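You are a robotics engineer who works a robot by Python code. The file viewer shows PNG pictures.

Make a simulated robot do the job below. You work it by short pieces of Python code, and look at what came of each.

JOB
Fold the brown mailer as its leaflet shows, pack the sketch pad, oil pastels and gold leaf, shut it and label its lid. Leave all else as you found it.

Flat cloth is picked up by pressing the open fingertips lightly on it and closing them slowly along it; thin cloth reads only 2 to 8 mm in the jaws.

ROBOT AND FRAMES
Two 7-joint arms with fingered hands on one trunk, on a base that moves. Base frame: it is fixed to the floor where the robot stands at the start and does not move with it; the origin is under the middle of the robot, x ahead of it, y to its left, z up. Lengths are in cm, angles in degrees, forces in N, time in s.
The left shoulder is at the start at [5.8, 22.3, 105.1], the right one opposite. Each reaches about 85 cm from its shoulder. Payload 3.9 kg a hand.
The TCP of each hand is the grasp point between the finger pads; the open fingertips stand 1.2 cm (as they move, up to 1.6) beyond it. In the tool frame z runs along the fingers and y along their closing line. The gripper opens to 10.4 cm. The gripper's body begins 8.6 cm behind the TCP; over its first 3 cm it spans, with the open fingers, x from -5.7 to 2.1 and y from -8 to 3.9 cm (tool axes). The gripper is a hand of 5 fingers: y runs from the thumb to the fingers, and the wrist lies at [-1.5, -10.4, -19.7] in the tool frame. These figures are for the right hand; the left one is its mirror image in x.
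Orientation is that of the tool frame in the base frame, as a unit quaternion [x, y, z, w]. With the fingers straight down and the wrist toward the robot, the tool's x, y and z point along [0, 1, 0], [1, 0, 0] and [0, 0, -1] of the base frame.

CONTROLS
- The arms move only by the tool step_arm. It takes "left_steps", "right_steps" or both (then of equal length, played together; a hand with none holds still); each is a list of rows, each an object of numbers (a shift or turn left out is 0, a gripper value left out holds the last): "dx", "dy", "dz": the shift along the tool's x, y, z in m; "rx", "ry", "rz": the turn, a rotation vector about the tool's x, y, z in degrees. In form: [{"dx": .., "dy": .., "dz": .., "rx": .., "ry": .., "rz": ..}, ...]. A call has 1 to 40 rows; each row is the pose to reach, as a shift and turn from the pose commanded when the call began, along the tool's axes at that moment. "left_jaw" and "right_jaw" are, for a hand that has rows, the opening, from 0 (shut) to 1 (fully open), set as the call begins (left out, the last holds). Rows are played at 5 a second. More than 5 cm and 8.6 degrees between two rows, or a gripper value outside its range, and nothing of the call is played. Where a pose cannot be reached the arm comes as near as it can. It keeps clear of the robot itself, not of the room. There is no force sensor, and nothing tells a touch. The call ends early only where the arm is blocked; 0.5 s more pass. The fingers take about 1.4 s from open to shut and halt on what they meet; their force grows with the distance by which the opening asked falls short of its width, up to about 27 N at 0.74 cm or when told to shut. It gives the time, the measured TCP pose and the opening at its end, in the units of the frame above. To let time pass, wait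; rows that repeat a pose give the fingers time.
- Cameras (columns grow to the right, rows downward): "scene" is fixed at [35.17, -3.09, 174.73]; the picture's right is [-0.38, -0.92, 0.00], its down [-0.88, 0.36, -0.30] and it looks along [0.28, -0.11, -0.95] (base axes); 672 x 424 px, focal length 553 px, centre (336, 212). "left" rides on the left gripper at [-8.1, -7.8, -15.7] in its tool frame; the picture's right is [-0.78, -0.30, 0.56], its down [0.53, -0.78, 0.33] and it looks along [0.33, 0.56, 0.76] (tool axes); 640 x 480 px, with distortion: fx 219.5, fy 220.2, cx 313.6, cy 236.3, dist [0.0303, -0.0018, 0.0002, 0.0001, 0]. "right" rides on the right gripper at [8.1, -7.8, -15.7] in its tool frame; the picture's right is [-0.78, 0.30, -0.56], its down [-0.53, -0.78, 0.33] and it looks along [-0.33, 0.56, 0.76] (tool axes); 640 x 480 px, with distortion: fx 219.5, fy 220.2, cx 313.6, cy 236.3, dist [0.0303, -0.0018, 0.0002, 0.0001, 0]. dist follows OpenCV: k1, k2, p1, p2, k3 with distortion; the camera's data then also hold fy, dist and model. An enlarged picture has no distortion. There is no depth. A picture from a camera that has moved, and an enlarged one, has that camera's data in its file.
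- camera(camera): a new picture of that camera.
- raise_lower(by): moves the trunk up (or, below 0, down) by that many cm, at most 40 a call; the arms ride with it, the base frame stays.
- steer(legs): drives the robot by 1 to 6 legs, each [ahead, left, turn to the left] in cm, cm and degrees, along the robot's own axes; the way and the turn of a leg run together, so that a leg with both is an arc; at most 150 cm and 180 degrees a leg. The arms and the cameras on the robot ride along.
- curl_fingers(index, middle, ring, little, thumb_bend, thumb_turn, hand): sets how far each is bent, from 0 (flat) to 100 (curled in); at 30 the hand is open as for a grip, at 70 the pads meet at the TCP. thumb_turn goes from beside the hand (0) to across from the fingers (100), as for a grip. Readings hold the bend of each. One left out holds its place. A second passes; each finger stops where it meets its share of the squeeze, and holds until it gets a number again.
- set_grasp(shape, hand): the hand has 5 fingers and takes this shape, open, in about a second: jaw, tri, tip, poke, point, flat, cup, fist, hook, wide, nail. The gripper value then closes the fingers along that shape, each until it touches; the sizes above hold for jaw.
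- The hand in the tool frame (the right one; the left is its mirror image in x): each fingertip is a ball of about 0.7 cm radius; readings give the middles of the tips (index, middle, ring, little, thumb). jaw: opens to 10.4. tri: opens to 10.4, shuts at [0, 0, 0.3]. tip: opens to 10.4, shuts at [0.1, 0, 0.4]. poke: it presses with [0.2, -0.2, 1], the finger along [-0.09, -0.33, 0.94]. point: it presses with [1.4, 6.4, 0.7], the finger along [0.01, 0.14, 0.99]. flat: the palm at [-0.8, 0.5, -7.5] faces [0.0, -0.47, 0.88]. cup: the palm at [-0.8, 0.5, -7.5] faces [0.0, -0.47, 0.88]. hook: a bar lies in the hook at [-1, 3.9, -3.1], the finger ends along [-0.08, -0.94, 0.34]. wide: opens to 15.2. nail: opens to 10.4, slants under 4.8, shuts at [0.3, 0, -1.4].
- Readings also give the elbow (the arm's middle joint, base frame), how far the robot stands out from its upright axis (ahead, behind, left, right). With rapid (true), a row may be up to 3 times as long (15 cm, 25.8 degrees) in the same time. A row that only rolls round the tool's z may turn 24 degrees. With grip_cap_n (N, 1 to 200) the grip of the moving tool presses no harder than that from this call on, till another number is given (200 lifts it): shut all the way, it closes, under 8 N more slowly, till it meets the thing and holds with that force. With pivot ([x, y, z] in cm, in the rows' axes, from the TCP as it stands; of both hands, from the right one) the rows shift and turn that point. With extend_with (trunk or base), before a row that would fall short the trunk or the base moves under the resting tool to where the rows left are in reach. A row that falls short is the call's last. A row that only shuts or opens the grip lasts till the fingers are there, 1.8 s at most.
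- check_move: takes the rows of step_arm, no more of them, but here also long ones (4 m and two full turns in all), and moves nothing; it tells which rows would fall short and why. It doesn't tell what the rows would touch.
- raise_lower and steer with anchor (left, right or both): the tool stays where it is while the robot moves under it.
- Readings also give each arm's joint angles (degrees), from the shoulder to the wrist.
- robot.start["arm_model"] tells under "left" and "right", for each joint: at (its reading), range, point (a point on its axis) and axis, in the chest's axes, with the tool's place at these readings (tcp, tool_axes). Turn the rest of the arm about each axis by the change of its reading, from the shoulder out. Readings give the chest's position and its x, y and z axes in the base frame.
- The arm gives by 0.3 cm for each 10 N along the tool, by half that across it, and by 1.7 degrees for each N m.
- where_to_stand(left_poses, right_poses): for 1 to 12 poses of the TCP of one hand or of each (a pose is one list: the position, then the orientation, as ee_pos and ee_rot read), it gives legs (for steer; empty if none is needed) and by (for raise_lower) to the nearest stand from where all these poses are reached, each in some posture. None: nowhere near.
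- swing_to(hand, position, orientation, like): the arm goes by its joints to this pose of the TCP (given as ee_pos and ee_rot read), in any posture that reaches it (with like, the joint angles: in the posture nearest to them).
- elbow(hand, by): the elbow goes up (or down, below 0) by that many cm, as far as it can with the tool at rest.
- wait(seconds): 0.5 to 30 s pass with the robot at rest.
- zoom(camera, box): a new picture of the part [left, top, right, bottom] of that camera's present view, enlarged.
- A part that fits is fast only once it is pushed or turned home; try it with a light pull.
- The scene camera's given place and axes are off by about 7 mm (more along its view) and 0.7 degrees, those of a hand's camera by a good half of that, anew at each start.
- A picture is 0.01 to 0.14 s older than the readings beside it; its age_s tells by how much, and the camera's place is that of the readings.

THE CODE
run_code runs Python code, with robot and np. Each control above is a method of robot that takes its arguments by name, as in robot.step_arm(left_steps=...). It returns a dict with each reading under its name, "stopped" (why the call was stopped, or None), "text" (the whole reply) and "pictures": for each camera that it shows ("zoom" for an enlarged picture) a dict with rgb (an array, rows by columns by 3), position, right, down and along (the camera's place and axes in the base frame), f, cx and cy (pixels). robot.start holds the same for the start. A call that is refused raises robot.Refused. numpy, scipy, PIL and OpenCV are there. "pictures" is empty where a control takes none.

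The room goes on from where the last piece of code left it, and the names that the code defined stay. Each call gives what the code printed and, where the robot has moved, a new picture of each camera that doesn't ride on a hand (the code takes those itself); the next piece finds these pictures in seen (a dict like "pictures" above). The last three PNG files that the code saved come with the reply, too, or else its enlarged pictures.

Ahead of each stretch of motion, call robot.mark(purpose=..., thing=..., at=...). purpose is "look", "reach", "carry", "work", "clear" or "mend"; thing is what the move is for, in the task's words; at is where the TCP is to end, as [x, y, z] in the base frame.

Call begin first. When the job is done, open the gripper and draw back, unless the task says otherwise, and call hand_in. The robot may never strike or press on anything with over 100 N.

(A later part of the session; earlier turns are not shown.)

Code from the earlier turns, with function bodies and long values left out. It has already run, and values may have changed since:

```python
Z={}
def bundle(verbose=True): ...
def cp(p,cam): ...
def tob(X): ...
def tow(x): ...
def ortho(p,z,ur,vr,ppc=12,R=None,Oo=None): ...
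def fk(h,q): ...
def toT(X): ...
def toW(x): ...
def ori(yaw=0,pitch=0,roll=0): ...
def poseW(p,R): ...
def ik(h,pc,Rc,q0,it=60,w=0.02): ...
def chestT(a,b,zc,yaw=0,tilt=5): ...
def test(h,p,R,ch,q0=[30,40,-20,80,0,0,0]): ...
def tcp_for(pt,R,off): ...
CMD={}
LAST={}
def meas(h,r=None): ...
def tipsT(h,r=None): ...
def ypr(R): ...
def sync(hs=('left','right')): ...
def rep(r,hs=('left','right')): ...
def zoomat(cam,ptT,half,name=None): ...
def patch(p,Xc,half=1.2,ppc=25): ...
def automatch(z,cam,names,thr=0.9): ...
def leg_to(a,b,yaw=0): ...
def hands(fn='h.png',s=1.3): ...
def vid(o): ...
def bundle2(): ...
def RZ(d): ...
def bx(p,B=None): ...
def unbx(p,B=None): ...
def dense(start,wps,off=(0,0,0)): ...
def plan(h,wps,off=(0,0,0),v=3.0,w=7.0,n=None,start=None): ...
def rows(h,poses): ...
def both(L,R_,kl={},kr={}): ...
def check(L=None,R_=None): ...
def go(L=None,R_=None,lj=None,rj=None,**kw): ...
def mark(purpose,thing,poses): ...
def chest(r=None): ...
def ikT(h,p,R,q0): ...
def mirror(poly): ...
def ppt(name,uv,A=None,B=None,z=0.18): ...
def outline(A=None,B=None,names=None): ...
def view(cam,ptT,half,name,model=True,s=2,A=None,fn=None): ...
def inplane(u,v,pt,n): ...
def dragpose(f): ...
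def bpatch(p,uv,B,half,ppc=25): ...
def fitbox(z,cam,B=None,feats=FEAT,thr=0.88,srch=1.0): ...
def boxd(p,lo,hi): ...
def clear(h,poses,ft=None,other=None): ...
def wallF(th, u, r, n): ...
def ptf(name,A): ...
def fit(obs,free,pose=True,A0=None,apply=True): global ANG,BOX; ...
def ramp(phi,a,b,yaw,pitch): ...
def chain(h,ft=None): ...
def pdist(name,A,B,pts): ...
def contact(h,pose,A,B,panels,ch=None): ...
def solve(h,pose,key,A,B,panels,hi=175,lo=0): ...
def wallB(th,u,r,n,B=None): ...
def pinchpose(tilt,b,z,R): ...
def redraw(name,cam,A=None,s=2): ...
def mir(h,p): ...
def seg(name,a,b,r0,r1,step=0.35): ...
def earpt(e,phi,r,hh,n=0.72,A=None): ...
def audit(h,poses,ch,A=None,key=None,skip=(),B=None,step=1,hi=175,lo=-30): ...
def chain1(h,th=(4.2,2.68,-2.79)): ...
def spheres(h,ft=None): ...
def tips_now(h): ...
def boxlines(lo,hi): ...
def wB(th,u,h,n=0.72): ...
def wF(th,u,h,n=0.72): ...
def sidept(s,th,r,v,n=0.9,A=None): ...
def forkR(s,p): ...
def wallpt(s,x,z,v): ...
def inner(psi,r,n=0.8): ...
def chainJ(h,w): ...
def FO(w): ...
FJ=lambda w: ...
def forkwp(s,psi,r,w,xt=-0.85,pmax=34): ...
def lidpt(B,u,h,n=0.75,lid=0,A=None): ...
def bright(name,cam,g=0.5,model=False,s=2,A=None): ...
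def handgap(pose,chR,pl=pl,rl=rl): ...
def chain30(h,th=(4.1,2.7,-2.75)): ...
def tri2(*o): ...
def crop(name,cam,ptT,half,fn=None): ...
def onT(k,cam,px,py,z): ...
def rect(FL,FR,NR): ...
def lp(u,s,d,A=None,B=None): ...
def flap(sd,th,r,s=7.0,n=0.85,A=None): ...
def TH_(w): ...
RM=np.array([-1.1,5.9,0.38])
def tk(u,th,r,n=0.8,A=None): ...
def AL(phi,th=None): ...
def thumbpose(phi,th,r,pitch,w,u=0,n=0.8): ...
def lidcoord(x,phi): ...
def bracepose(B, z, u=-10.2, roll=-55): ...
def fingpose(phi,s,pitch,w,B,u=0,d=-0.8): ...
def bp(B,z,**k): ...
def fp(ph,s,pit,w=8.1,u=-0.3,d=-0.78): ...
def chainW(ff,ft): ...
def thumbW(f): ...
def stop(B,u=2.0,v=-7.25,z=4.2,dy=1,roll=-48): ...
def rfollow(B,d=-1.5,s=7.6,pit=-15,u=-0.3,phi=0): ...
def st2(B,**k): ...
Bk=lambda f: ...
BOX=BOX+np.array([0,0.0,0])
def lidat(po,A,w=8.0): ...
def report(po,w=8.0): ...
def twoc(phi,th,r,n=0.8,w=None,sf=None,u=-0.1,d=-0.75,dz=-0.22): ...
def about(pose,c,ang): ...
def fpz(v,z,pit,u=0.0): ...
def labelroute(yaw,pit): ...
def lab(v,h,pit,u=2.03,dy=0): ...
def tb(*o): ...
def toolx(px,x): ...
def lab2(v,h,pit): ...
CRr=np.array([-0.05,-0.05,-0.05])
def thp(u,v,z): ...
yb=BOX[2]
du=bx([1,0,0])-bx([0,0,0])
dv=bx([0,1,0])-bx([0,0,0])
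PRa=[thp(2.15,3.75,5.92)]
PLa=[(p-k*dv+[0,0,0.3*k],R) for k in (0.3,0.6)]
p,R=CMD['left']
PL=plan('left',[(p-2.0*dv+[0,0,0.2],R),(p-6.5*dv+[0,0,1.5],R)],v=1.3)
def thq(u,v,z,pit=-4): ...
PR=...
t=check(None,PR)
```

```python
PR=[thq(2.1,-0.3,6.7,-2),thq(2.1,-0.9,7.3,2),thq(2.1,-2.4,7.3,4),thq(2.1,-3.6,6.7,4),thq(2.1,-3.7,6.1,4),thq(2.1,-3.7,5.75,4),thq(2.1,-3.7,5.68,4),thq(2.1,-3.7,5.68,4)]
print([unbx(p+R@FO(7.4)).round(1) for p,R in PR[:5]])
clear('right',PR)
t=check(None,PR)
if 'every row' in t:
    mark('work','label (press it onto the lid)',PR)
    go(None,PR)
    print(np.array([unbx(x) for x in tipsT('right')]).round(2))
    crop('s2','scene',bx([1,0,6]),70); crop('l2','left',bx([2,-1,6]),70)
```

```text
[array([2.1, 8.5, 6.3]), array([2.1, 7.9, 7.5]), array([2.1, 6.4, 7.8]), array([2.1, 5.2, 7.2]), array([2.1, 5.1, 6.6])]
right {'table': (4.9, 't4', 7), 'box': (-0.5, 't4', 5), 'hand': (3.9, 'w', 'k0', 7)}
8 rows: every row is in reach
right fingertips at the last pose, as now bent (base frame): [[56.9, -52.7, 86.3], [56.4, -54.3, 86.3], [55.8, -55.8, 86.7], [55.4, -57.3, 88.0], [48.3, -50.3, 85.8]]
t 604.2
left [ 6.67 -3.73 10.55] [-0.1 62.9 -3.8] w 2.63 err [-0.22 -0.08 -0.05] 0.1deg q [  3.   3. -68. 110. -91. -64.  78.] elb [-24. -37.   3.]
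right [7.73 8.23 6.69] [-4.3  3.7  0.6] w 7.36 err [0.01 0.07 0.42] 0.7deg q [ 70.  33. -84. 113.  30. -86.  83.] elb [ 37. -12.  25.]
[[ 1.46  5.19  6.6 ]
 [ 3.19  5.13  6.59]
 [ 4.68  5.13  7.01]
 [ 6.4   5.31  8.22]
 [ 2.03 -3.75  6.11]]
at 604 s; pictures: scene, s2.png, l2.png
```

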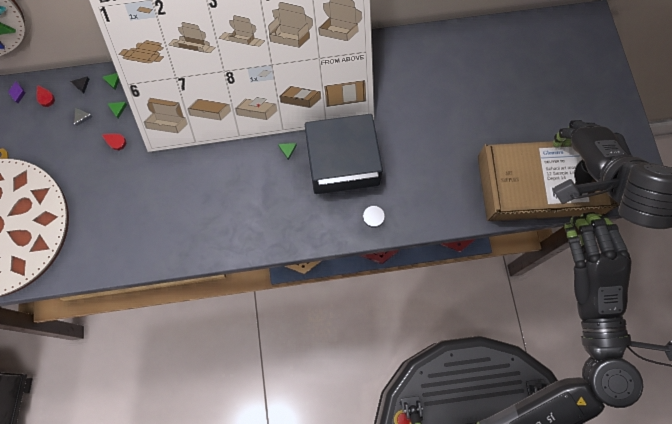

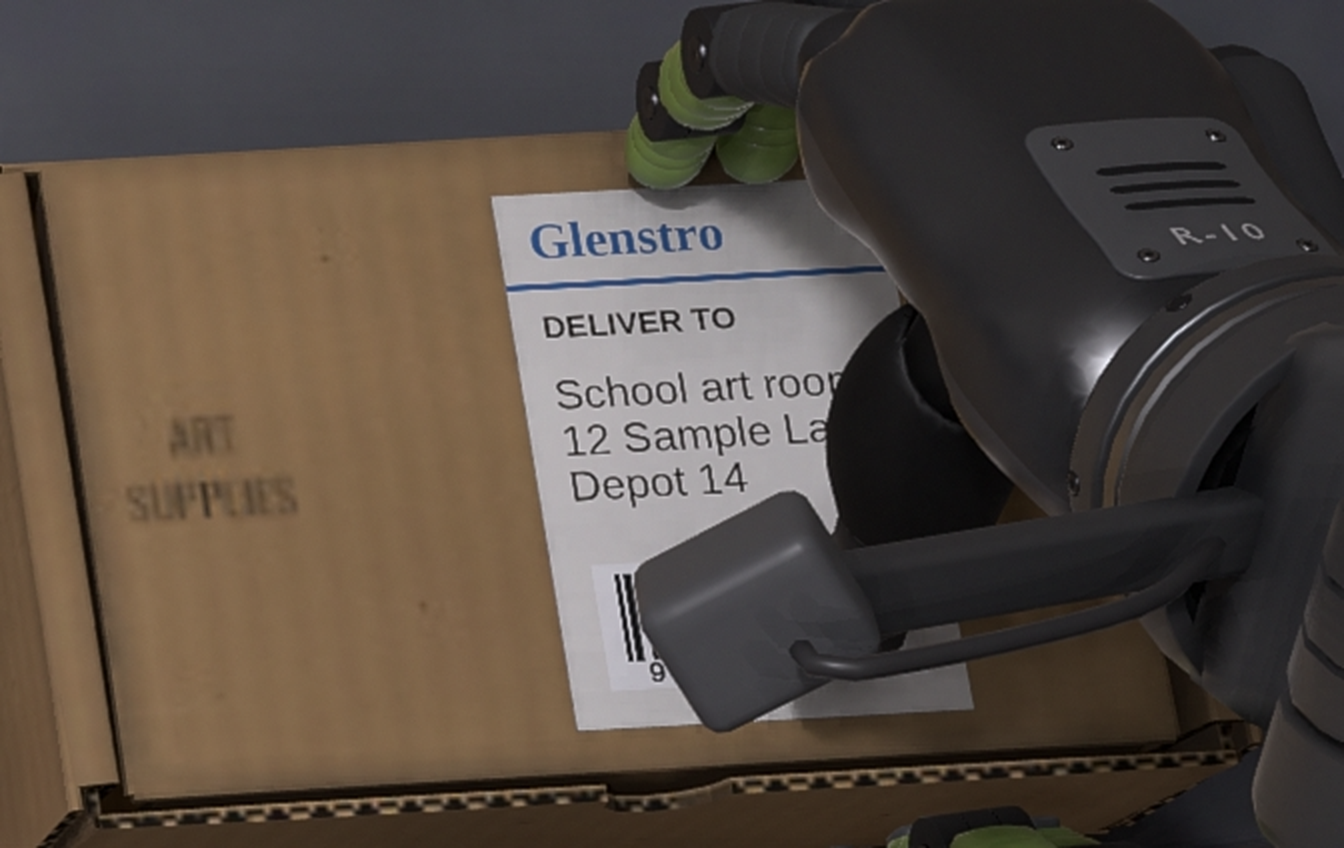

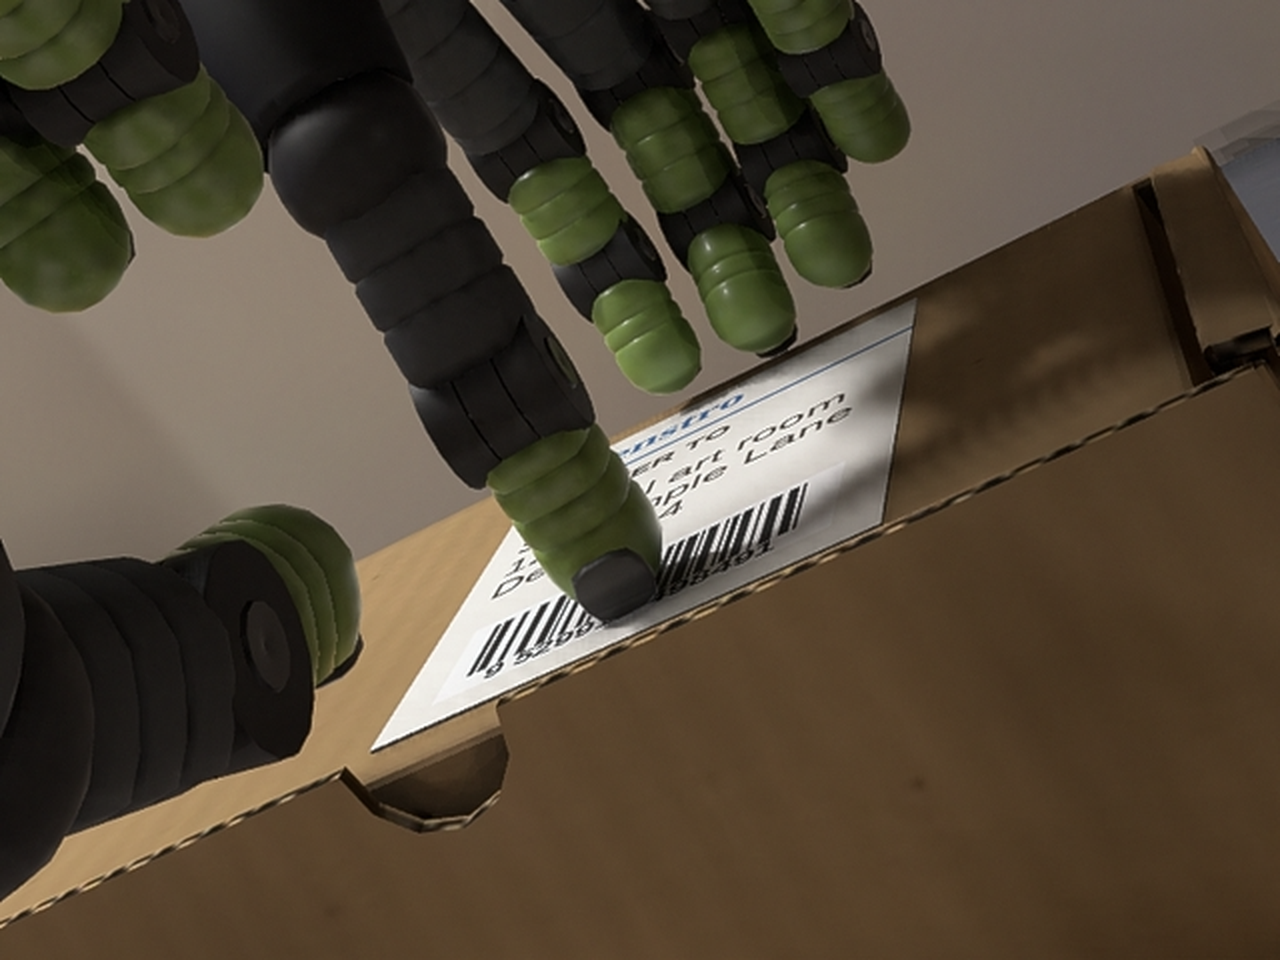

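```python
crop('sa','scene',bx([1,0,6]),70,fn='sa.png')
def thw(u,v,z,pit,w=10.4):
    R=ori(yb,pit,0); return tcp_for(bx([u,v,z]),R,[0,-6.0,0.2])+CRr,R
P0=[thq(2.1,-3.6,6.5,4),thq(2.1,-3.2,7.4,3)]
W=[thw(2.1,-3.7,7.7,-2),thw(2.1,-3.5,7.5,-10),thw(2.1,-3.8,7.0,-17),thw(2.1,-4.0,6.5,-18),thw(2.1,-4.0,6.05,-18)]
P1=plan('right',W,v=0.8,w=5,start=P0[-1])
chO=chainJ('right',10.3); A_=AL(91.5,88)
print([contact('right',p,A_,BOX,['lid','B'],[c for c in chO if c[0][0]!='T'])[0] for p in P1],unbx(P1[-1][0]+P1[-1][1]@RM))
t=check(None,P0+P1)
if 'every row' in t:
    mark('work','label (check that it holds with a light pull)',P1)
    go(None,P0); go(None,P1,rj=1.0)
    print(np.array([unbx(x) for x in tipsT('right')]).round(2))
    crop('s2','scene',bx([1,0,6]),70); crop('l2','left',bx([2,-1,6]),70); crop('r2','right',bx([2,-2,6]),150)
```

```text
[1.55, 1.59, 1.21, 0.97, 0.57, 0.25, 0.25] [3.15 7.21 2.15]
9 rows: every row is in reach
right fingertips at the last pose, as now bent (base frame): [[57.6, -52.9, 82.7], [57.0, -54.5, 82.7], [56.6, -56.1, 83.1], [56.7, -57.8, 84.3], [49.4, -50.7, 85.6]]
t 605.5
left [ 6.68 -3.69 10.55] [-0.1 62.9 -3.8] w 2.63 err [-0.21 -0.03 -0.05] 0.1deg q [  3.   3. -68. 110. -91. -64.  78.] elb [-24. -37.   3.]
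right [7.64 8.77 8.03] [-4.4  3.1 -0.1] w 7.3 err [-0.12  0.11  0.12] 0.1deg q [ 72.  33. -82. 112.  33. -87.  81.] elb [ 37. -12.  26.]
t 607.3
left [ 6.68 -3.67 10.53] [-0.1 62.9 -3.8] w 2.63 err [-0.21 -0.01 -0.07] 0.1deg q [  3.   3. -68. 110. -91. -64.  78.] elb [-24. -37.   3.]
right [7.82 9.09 4.41] [ -4.1 -18.2   0. ] w 9.69 err [ 0.01 -0.11  0.07] 0.4deg q [ 72.  28. -79.  94.  54. -85.  68.] elb [ 35. -10.  26.]
[[ 1.42  7.13  2.29]
 [ 3.12  7.08  2.11]
 [ 4.9   7.2   2.49]
 [ 6.28  7.59  4.51]
 [ 2.13 -4.04  6.02]]
at 608 s; pictures: scene, s2.png, l2.png, r2.png
```

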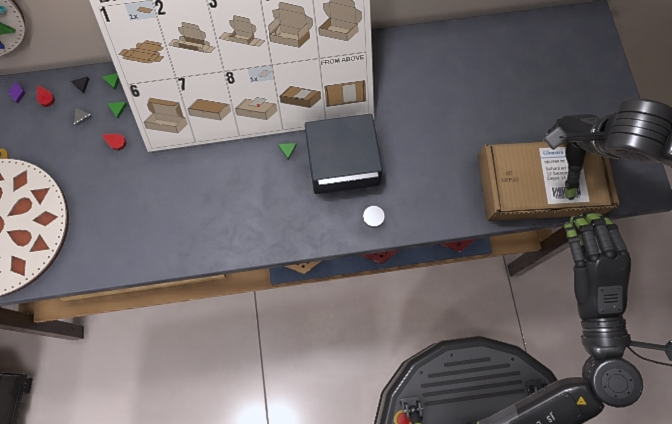

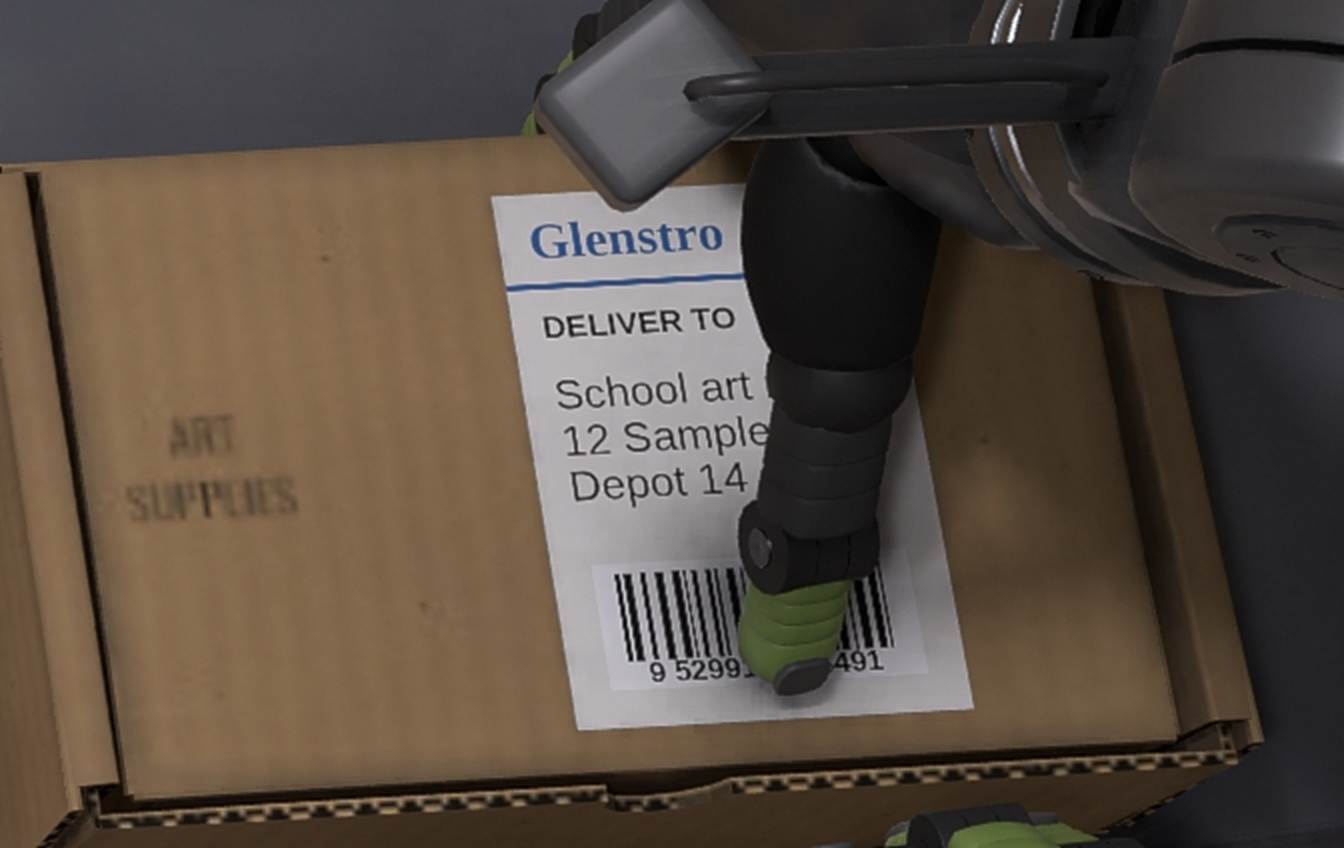

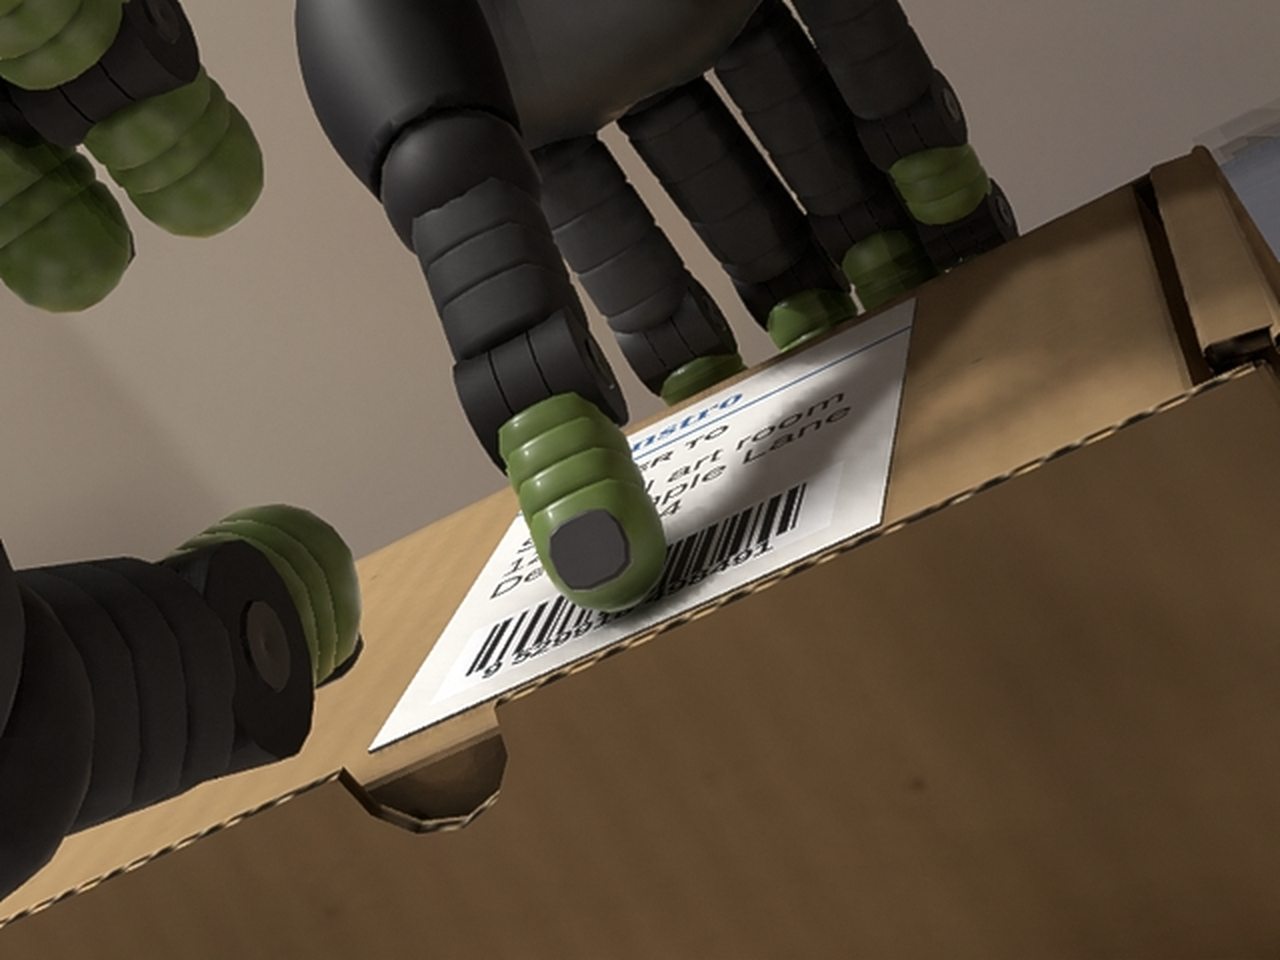

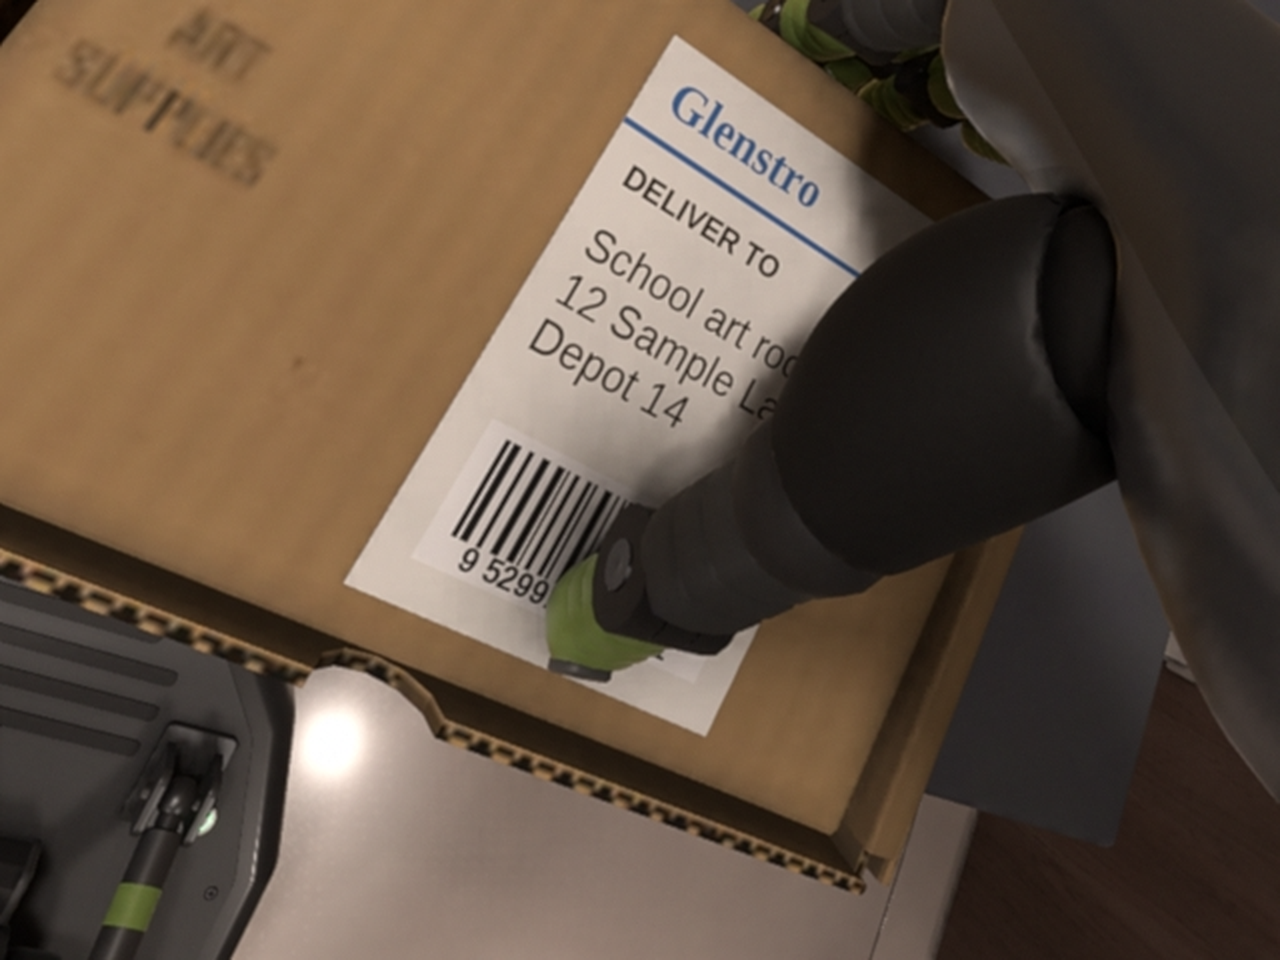

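```python
p,R=CMD['right']
q=(p+[0,0,-0.12],R)
go(None,[q,q],rj=9.45/10.4)
print(np.array([unbx(x) for x in tipsT('right')]).round(2),LAST['r']['right_fingertips'])
crop('s2','scene',bx([1,0,6]),70); crop('l2','left',bx([2,-1,6]),70)
```

```text
t 609.2
left [ 6.67 -3.69 10.54] [-0.1 62.9 -3.8] w 2.63 err [-0.22 -0.03 -0.06] 0.1deg q [  3.   3. -68. 110. -91. -64.  78.] elb [-23. -37.   4.]
right [7.79 9.23 4.33] [ -4.2 -18.4   0.3] w 9.48 err [-0.01  0.03  0.11] 0.5deg q [ 72.  28. -79.  93.  55. -85.  67.] elb [ 35. -10.  26.]
[[ 1.37  6.64  2.3 ]
 [ 3.14  6.71  2.25]
 [ 4.74  6.77  2.67]
 [ 6.33  7.12  4.21]
 [ 2.09 -3.69  5.8 ]] [[0.64, 5.29, 0.39], [-1.13, 5.36, 0.41], [-2.73, 5.28, -0.01], [-4.31, 5.12, -1.59], [-0.03, -5.62, 0.32]]
at 609 s; pictures: scene, s2.png, l2.png
```

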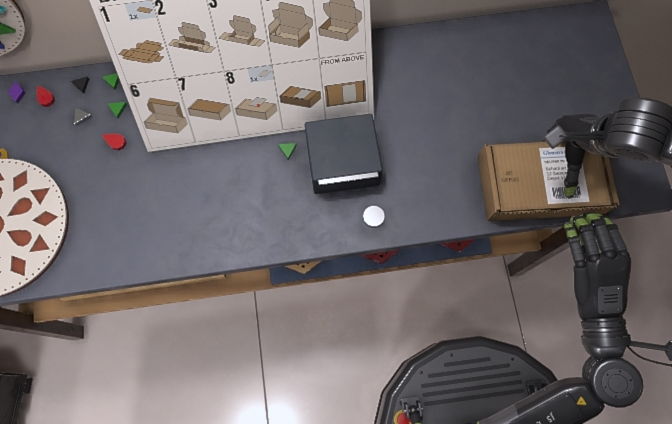

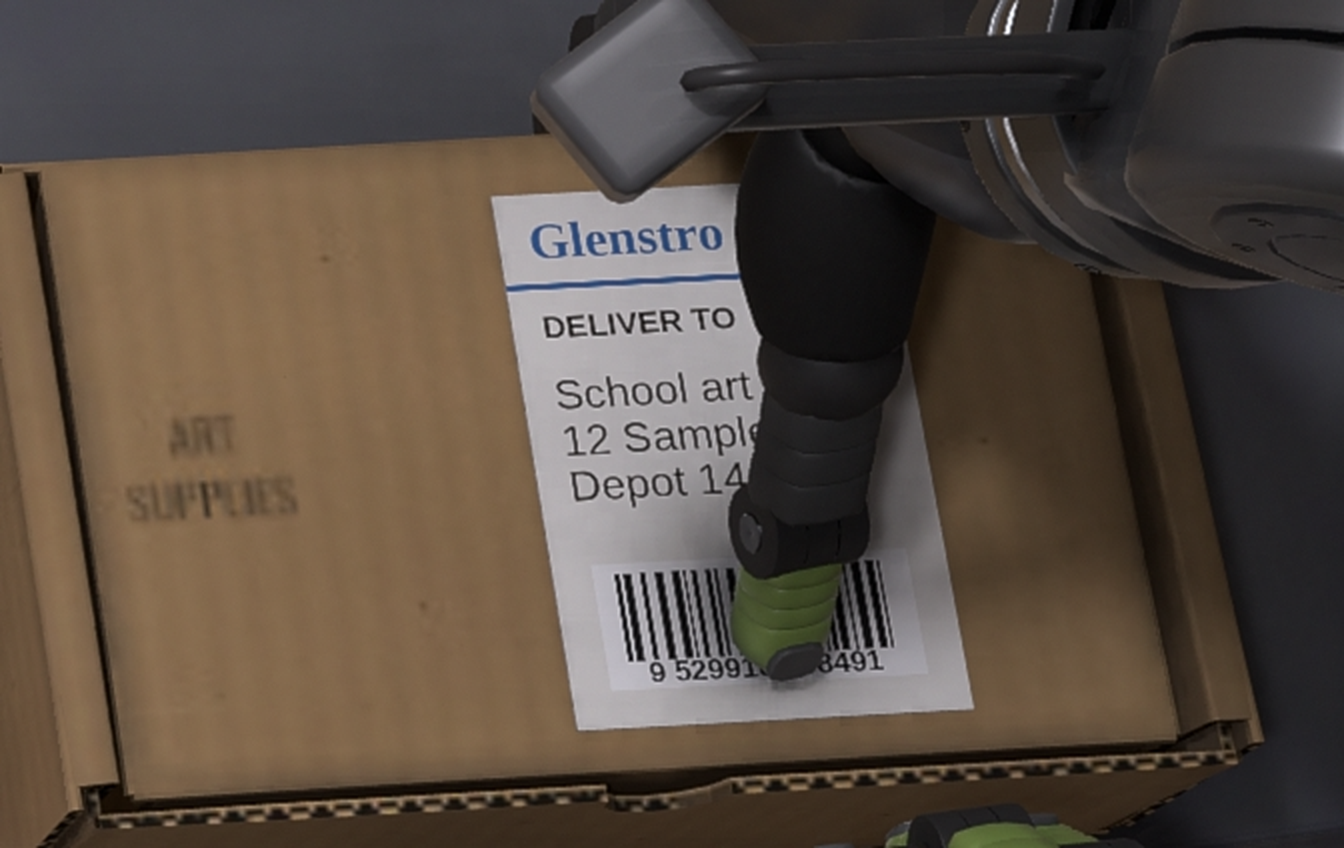

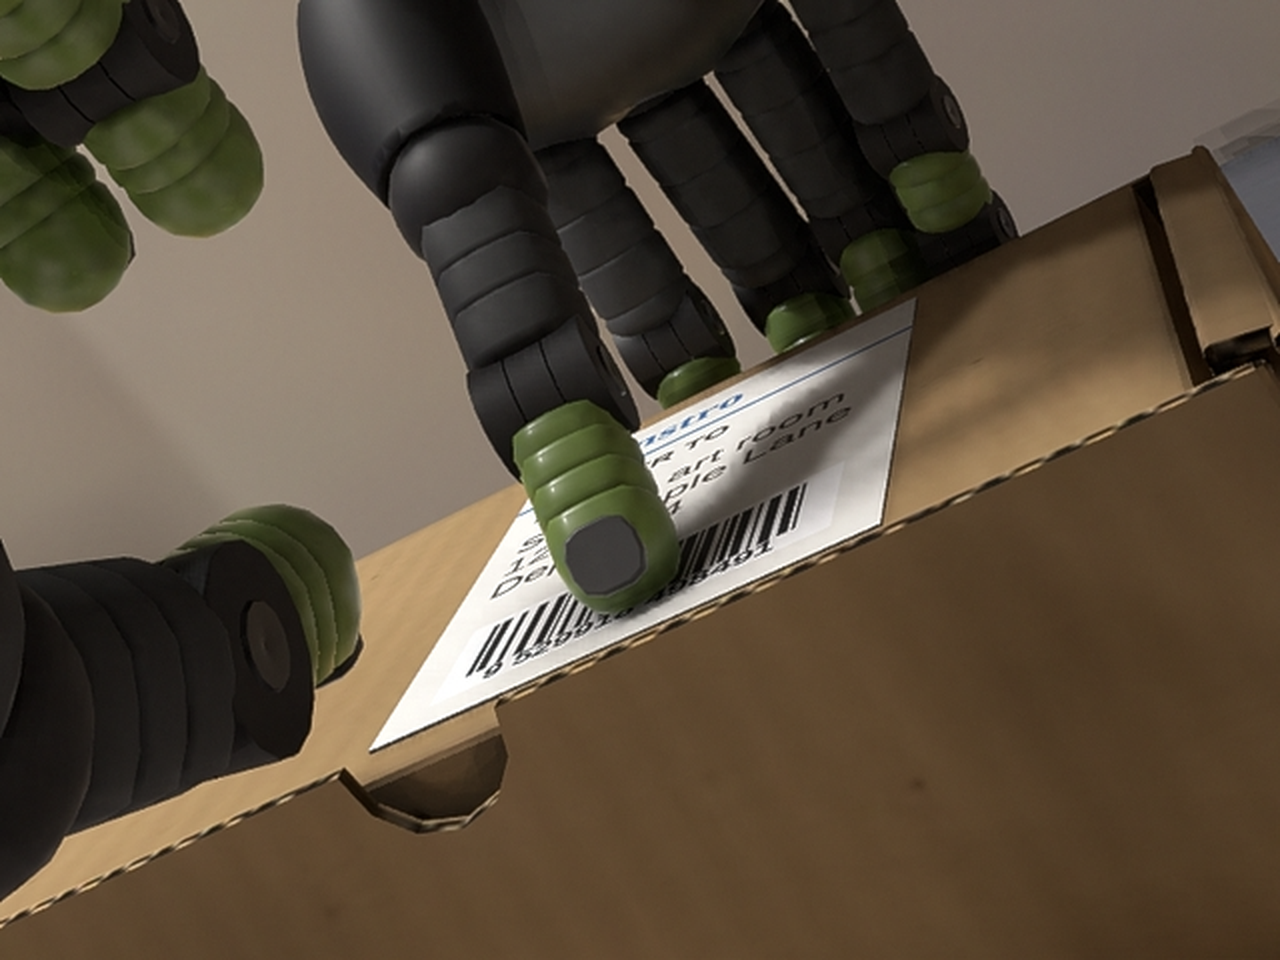

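```python
p,R=CMD['right']
q=(p+[0,0,-0.2],R)
go(None,[q])
print(unbx(tipsT('right')[4]))
go(None,[q],rj=8.8/10.4)
print(np.array([unbx(x) for x in tipsT('right')]).round(2),LAST['r']['right_fingertips'])
crop('s2','scene',bx([1,0,6]),70); crop('l2','left',bx([2,-1,6]),70)
```

```text
t 610.0
left [ 6.67 -3.7  10.54] [-0.1 62.9 -3.8] w 2.63 err [-0.21 -0.04 -0.06] 0.1deg q [  3.   3. -68. 110. -91. -64.  78.] elb [-23. -37.   4.]
right [7.78 9.34 4.34] [ -4.4 -18.4   0.2] w 9.43 err [-0.02  0.14  0.32] 0.4deg q [ 72.  28. -79.  93.  55. -84.  67.] elb [ 35. -10.  26.]
[ 2.14 -3.59  5.97]
t 610.9
left [ 6.66 -3.76 10.56] [-0.1 62.9 -3.8] w 2.63 err [-0.23 -0.1  -0.04] 0.1deg q [  3.   3. -68. 110. -91. -64.  78.] elb [-23. -37.   4.]
right [7.6  9.32 4.73] [ -4.1 -18.9   0.3] w 8.73 err [-0.2   0.12  0.71] 1.0deg q [ 72.  28. -78.  92.  56. -85.  66.] elb [ 35. -10.  26.]
[[ 1.21  6.09  2.78]
 [ 2.92  6.14  2.81]
 [ 4.54  6.23  3.25]
 [ 5.95  6.48  4.47]
 [ 2.07 -2.72  5.79]] [[0.61, 4.68, 0.46], [-1.1, 4.71, 0.41], [-2.72, 4.64, -0.04], [-4.13, 4.47, -1.28], [-0.2, -4.64, 0.47]]
at 611 s; pictures: scene, s2.png, l2.png
```

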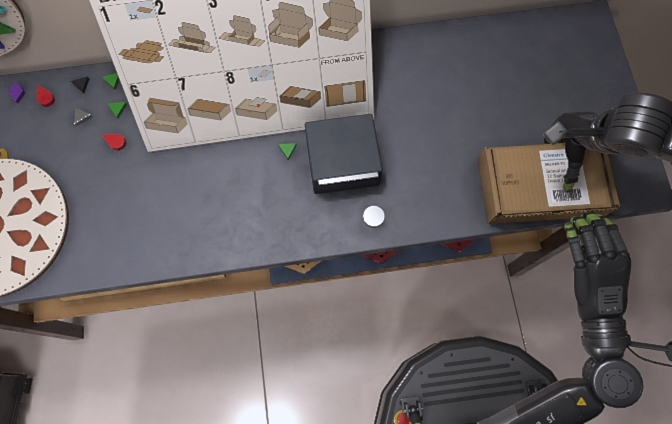

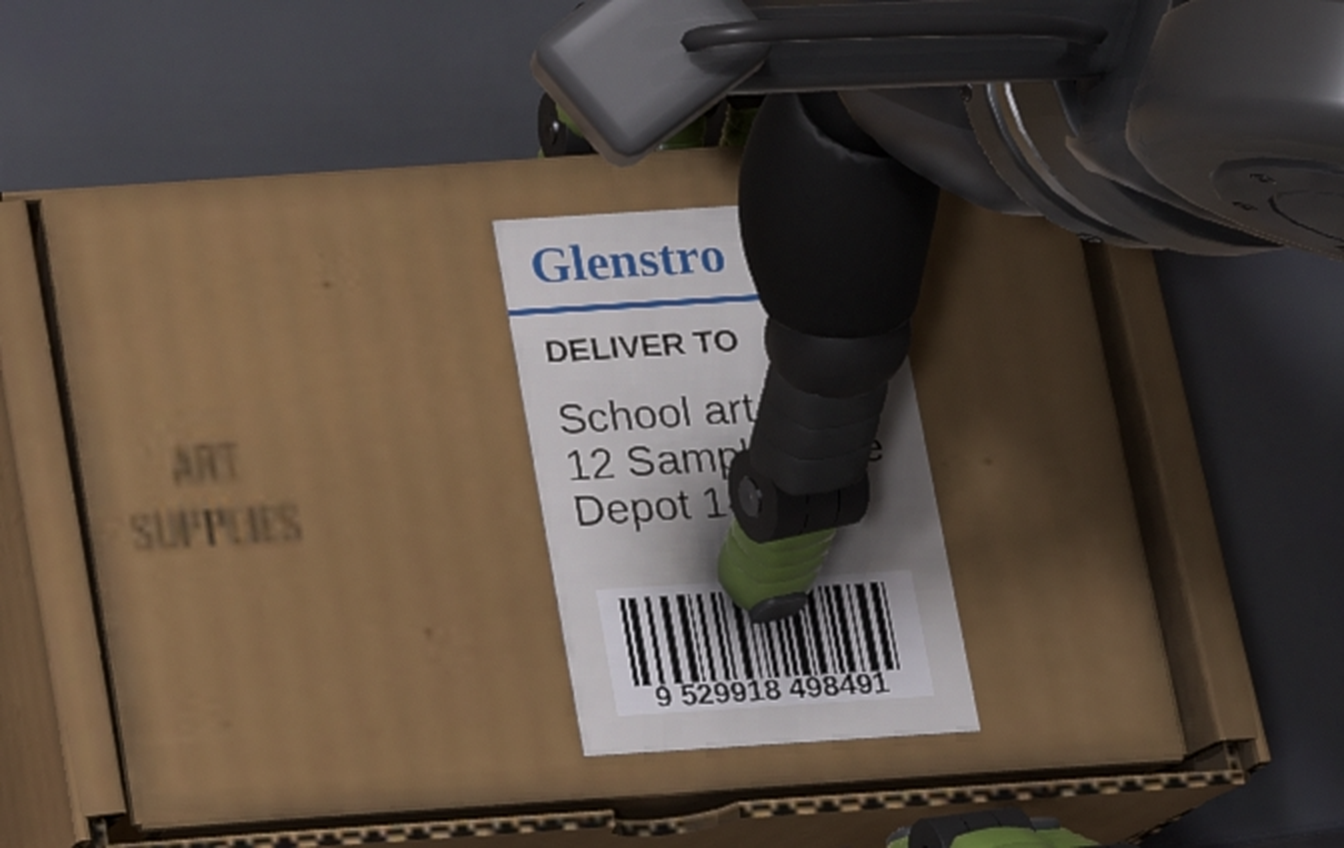

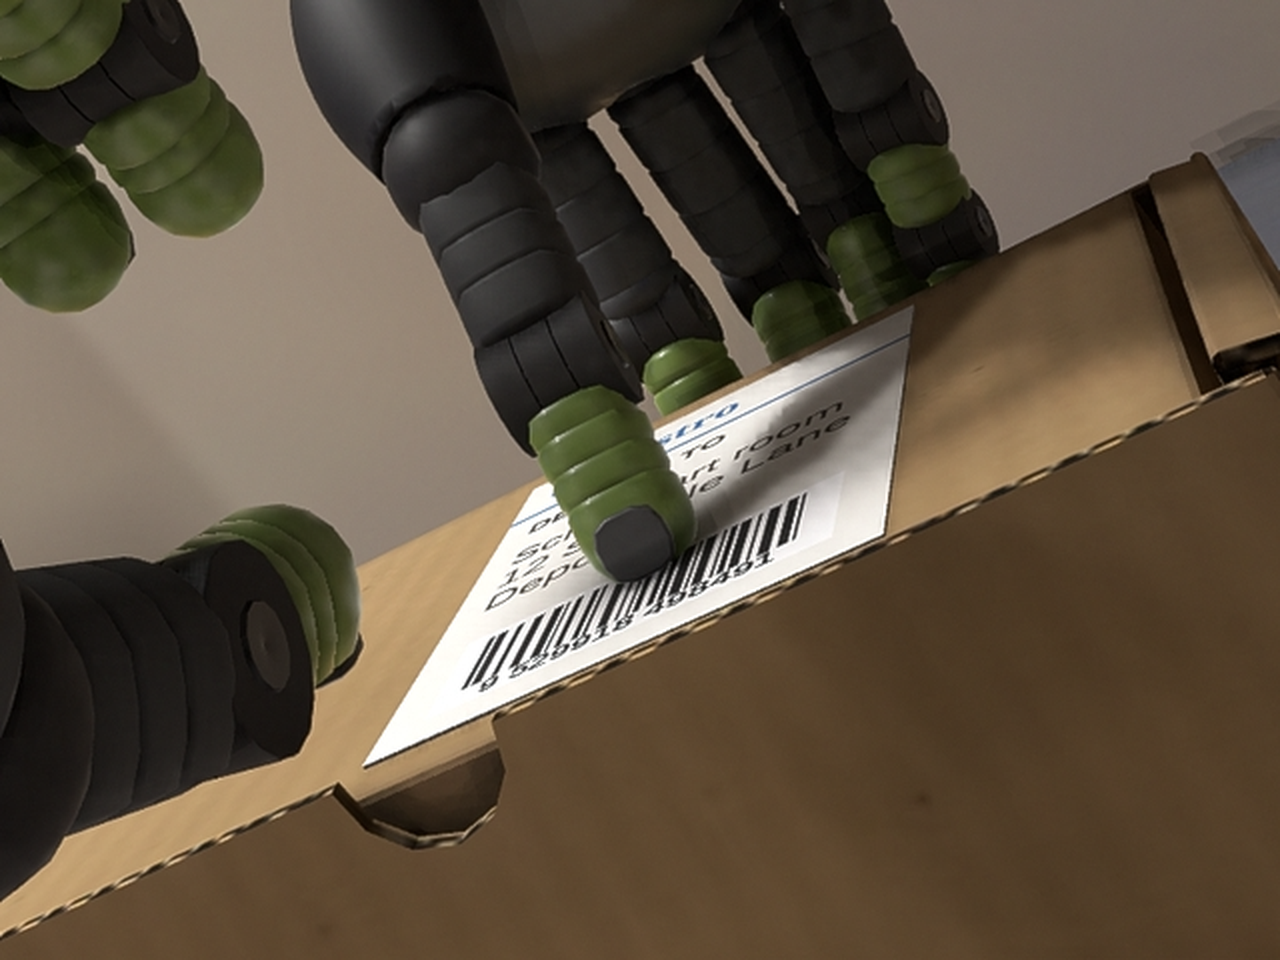

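```python
print(BOX, yb, du, dv)
print(CMD)
print(tipsT('right'), tipsT('left'))
from PIL import Image
p=robot.camera(camera='scene')['pictures']['scene']
Image.fromarray(p['rgb']).save('/tmp/s.png')
p=robot.camera(camera='right')['pictures']['right']
Image.fromarray(p['rgb']).save('/tmp/r.png')
p=robot.camera(camera='left')['pictures']['left']
Image.fromarray(p['rgb']).save('/tmp/l.png')
```

```text
[ 5.62  7.65 -4.47] -4.469094012876584 [ 1.   -0.08  0.  ] [0.08 1.   0.  ]
{'left': (array([ 6.89, -3.66, 10.6 ]), array([[-1.  ,  0.  ,  0.07],
       [ 0.06,  0.45,  0.89],
       [-0.03,  0.89, -0.45]])), 'right': (array([7.81, 9.2 , 4.02]), array([[-1.  ,  0.07, -0.02],
       [ 0.08,  0.95, -0.31],
       [ 0.  , -0.31, -0.95]]))}
[[ 7.3  13.63  2.78]
 [ 9.01 13.55  2.81]
 [10.63 13.51  3.25]
 [12.06 13.65  4.47]
 [ 7.47  4.77  5.79]] [[ 7.32 -2.57 12.31]
 [ 5.57 -2.3  12.2 ]
 [ 3.87 -2.53 12.45]
 [ 2.39 -3.44 13.16]
 [ 6.73 -4.45  8.48]]
at 611 s; pictures: s.png, r.png, l.png
```

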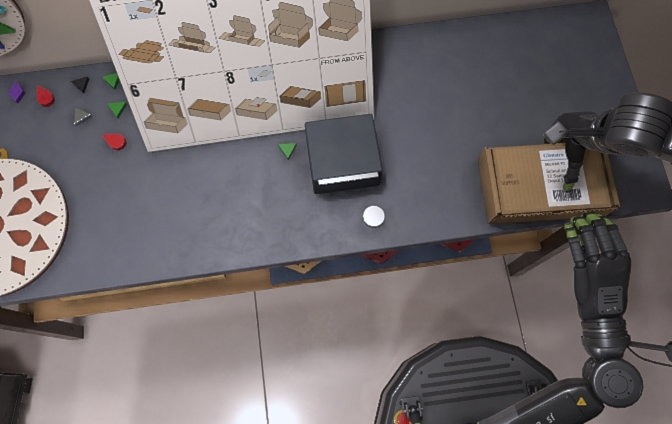

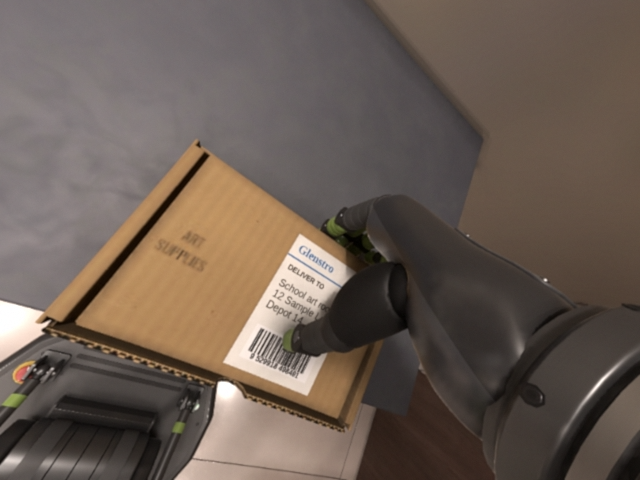

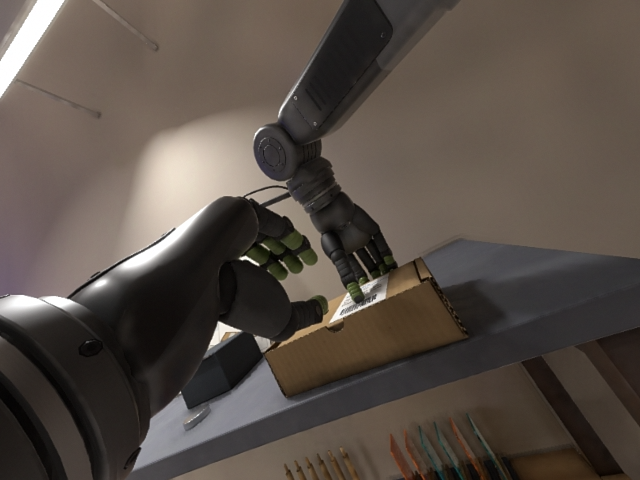

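```python
p0,R0_=CMD['right']
dv3=np.array(dv,float)
Rr=plan('right',[(p0+dv3*0.5+[0,0,0.15],R0_),(p0+dv3*3.3+[0,0,0.15],R0_)],v=0.8)
t=check(None,Rr)
if 'every row' in t:
    mark('work','brown mailer (slide it back from the table edge)',Rr)
    r=go(None,Rr)
    print(tipsT('right'))
    p=robot.camera(camera='right')['pictures']['right']
    Image.fromarray(p['rgb']).save('/tmp/r.png')
    p=robot.camera(camera='left')['pictures']['left']
    Image.fromarray(p['rgb']).save('/tmp/l.png')
```

```text
6 rows: every row is in reach
right fingertips at the last pose, as now bent (base frame): [[60.9, -54.1, 82.4], [60.4, -55.7, 82.5], [59.9, -57.2, 82.9], [59.7, -58.7, 84.1], [52.4, -51.9, 85.3]]
t 612.7
left [ 6.66 -3.77 10.66] [-0.  62.9 -3.6] w 2.63 err [-0.23 -0.11  0.06] 0.3deg q [  3.   3. -68. 110. -91. -64.  78.] elb [-23. -37.   4.]
right [ 8.07 12.41  4.34] [ -4.2 -18.5   0.2] w 8.71 err [ 0.01 -0.08  0.17] 0.6deg q [ 73.  25. -78.  85.  56. -83.  62.] elb [34. -9. 26.]
[[ 7.79 17.14  2.35]
 [ 9.52 17.02  2.34]
 [11.08 17.03  2.56]
 [12.72 17.39  4.22]
 [ 7.69  7.11  5.96]]
at 613 s; pictures: scene, r.png, l.png
```

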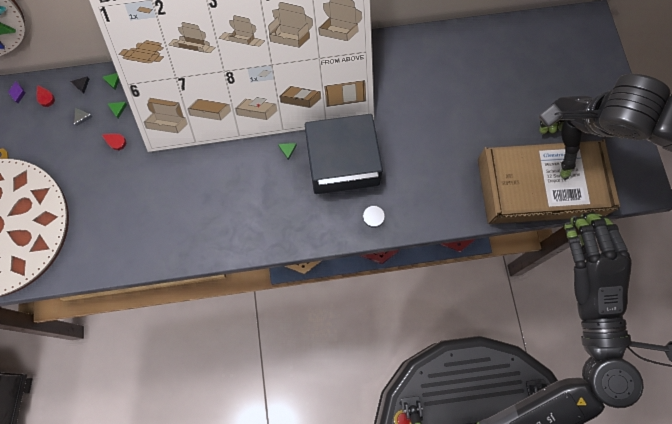

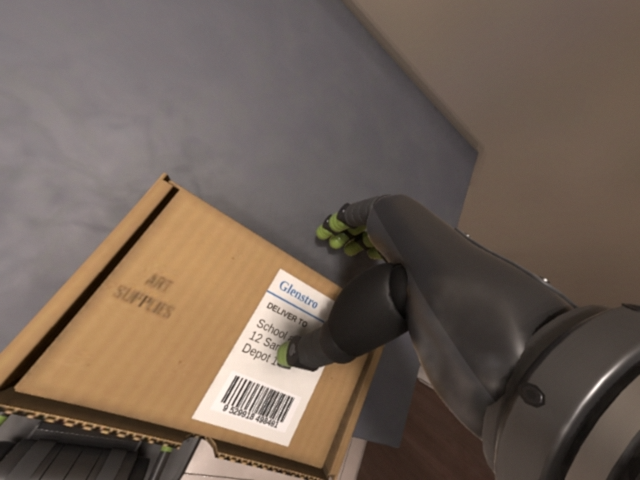

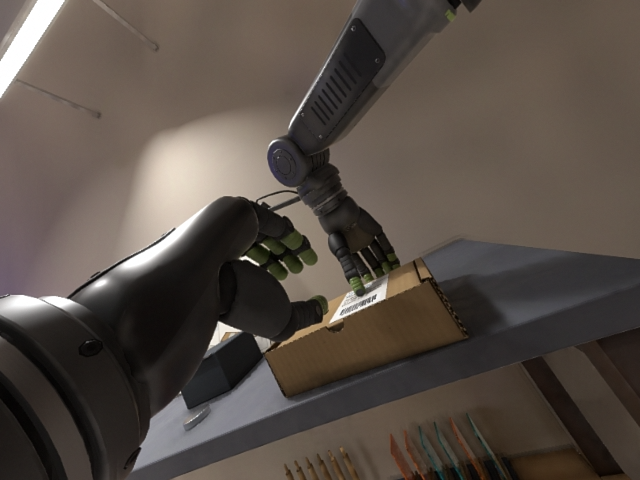

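```python
pr,Rr0=CMD['right']; pl,Rl0=CMD['left']
R1=plan('right',[(pr+[0,0,1.5],Rr0),(pr+[0.3,0.3,7.5],Rr0)],v=2.5,n=4)
R2=plan('right',[(np.array([14,10,18.]),ori(0,-8,0)),(np.array([24,2,24.]),ori(5,5,0))],v=3.5,start=R1[-1])
Lall=plan('left',[(np.array([3,-9,13.]),ori(0,60,-4)),(np.array([-8,-13,19.]),ori(0,50,-2))],n=len(R1)+len(R2))
print(len(R1),len(R2))
t=check(Lall,R1+R2)
clear('right',R1+R2,other=Lall); clear('left',Lall,other=R1+R2)
print(np.round([toW(Lall[-1][0]),toW(R2[-1][0])],1))
```

```text
4 8
12 rows: left hand would fall short: row 6, 7, 8, 9, 10, 11, 12 (row 6: the arm would meet the robot's body; short by 1.3 cm and 1.0 degrees; no clear posture reaches the last pose from here; it does with the base -7.1 cm ahead and 7.1 to the left; it does with the tool turned by [-19.0, -17.0, -16.0] degrees about the base axes; with extend_with the robot looks for a place from which the rows are in reach)
left fingertips at the last pose, as now bent (base frame): [[37.4, -32.1, 100.6], [37.8, -30.4, 100.5], [38.1, -28.7, 100.8], [37.7, -27.2, 101.7], [34.8, -30.8, 97.3]]
right fingertips at the last pose, as now bent (base frame): [[47.7, -66.3, 104.2], [47.4, -67.9, 104.2], [47.1, -69.5, 104.5], [46.7, -71.1, 106.2], [37.1, -65.1, 103.5]]
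right {'table': (2.7, 't0', 0), 'box': (-1.3, 't1', 0)}
left {}
[[ 36.1 -31.2  99.1]
 [ 42.5 -66.  104.1]]
at 613 s; pictures: scene
```

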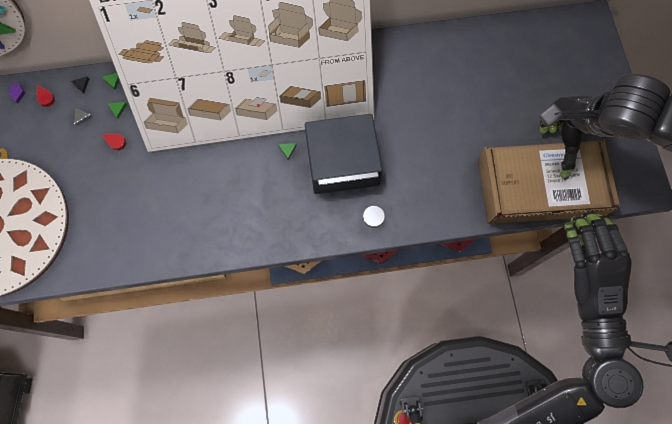

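```python
for tgt,o in [((-12,-5,22.),(-15,50,0)),((-15,-4,24.),(-20,45,0)),((-10,-4,22.),(-10,50,0)),((-16,-6,22.),(-25,50,0))]:
    Lall=plan('left',[(np.array([4,-4.8,13.]),ori(-3,61,-4)),(np.array(tgt),ori(*o))],n=len(R1)+len(R2))
    t=check(Lall,R1+R2)
    clear('left',Lall,other=R1+R2)
    if 'every row' in t: print('ok',tgt,o); break
```

```text
12 rows: left hand would fall short: row 8, 9, 10, 11, 12 (row 8: joint 4 at its end (1 is at the shoulder); short by 1.7 cm and 1.0 degrees; the last pose is in reach with the trunk moved by 10.0 cm; with extend_with the robot looks for a place from which the rows are in reach)
left fingertips at the last pose, as now bent (base frame): [[45.8, -30.5, 103.5], [46.7, -29.1, 103.5], [47.3, -27.5, 103.9], [47.3, -25.9, 104.8], [43.7, -28.6, 100.3]]
right fingertips at the last pose, as now bent (base frame): [[47.7, -66.3, 104.2], [47.4, -67.9, 104.2], [47.1, -69.5, 104.5], [46.7, -71.1, 106.2], [37.1, -65.1, 103.5]]
left {}
12 rows: left hand would fall short: row 7, 8, 9, 10, 11, 12 (row 7: joint 4 at its end (1 is at the shoulder); short by 2.1 cm and 2.0 degrees; the last pose is in reach with the trunk moved by -25.0 cm; with extend_with the robot looks for a place from which the rows are in reach)
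left fingertips at the last pose, as now bent (base frame): [[47.5, -28.0, 105.4], [48.5, -26.6, 105.4], [49.3, -25.1, 105.7], [49.5, -23.6, 106.7], [45.3, -25.8, 102.4]]
right fingertips at the last pose, as now bent (base frame): [[47.7, -66.3, 104.2], [47.4, -67.9, 104.2], [47.1, -69.5, 104.5], [46.7, -71.1, 106.2], [37.1, -65.1, 103.5]]
left {}
12 rows: left hand would fall short: row 9, 10, 11, 12 (row 9: joint 4 at its end (1 is at the shoulder); short by 1.8 cm and 1.0 degrees; the last pose is in reach with the trunk moved by 10.0 cm; with extend_with the robot looks for a place from which the rows are in reach)
left fingertips at the last pose, as now bent (base frame): [[46.4, -32.6, 103.5], [47.1, -31.1, 103.5], [47.6, -29.4, 103.9], [47.5, -27.8, 104.8], [44.1, -30.9, 100.3]]
right fingertips at the last pose, as now bent (base frame): [[47.7, -66.3, 104.2], [47.4, -67.9, 104.2], [47.1, -69.5, 104.5], [46.7, -71.1, 106.2], [37.1, -65.1, 103.5]]
left {}
12 rows: left hand would fall short: row 7, 8, 9, 10, 11, 12 (row 7: joint 4 at its end (1 is at the shoulder); short by 1.9 cm and 2.0 degrees; the last pose is in reach with the trunk moved by 10.0 cm; with extend_with the robot looks for a place from which the rows are in reach)
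left fingertips at the last pose, as now bent (base frame): [[45.6, -26.6, 103.5], [46.7, -25.3, 103.5], [47.6, -23.8, 103.9], [47.9, -22.2, 104.8], [43.8, -24.3, 100.3]]
right fingertips at the last pose, as now bent (base frame): [[47.7, -66.3, 104.2], [47.4, -67.9, 104.2], [47.1, -69.5, 104.5], [46.7, -71.1, 106.2], [37.1, -65.1, 103.5]]
left {}
at 613 s; pictures: scene
```

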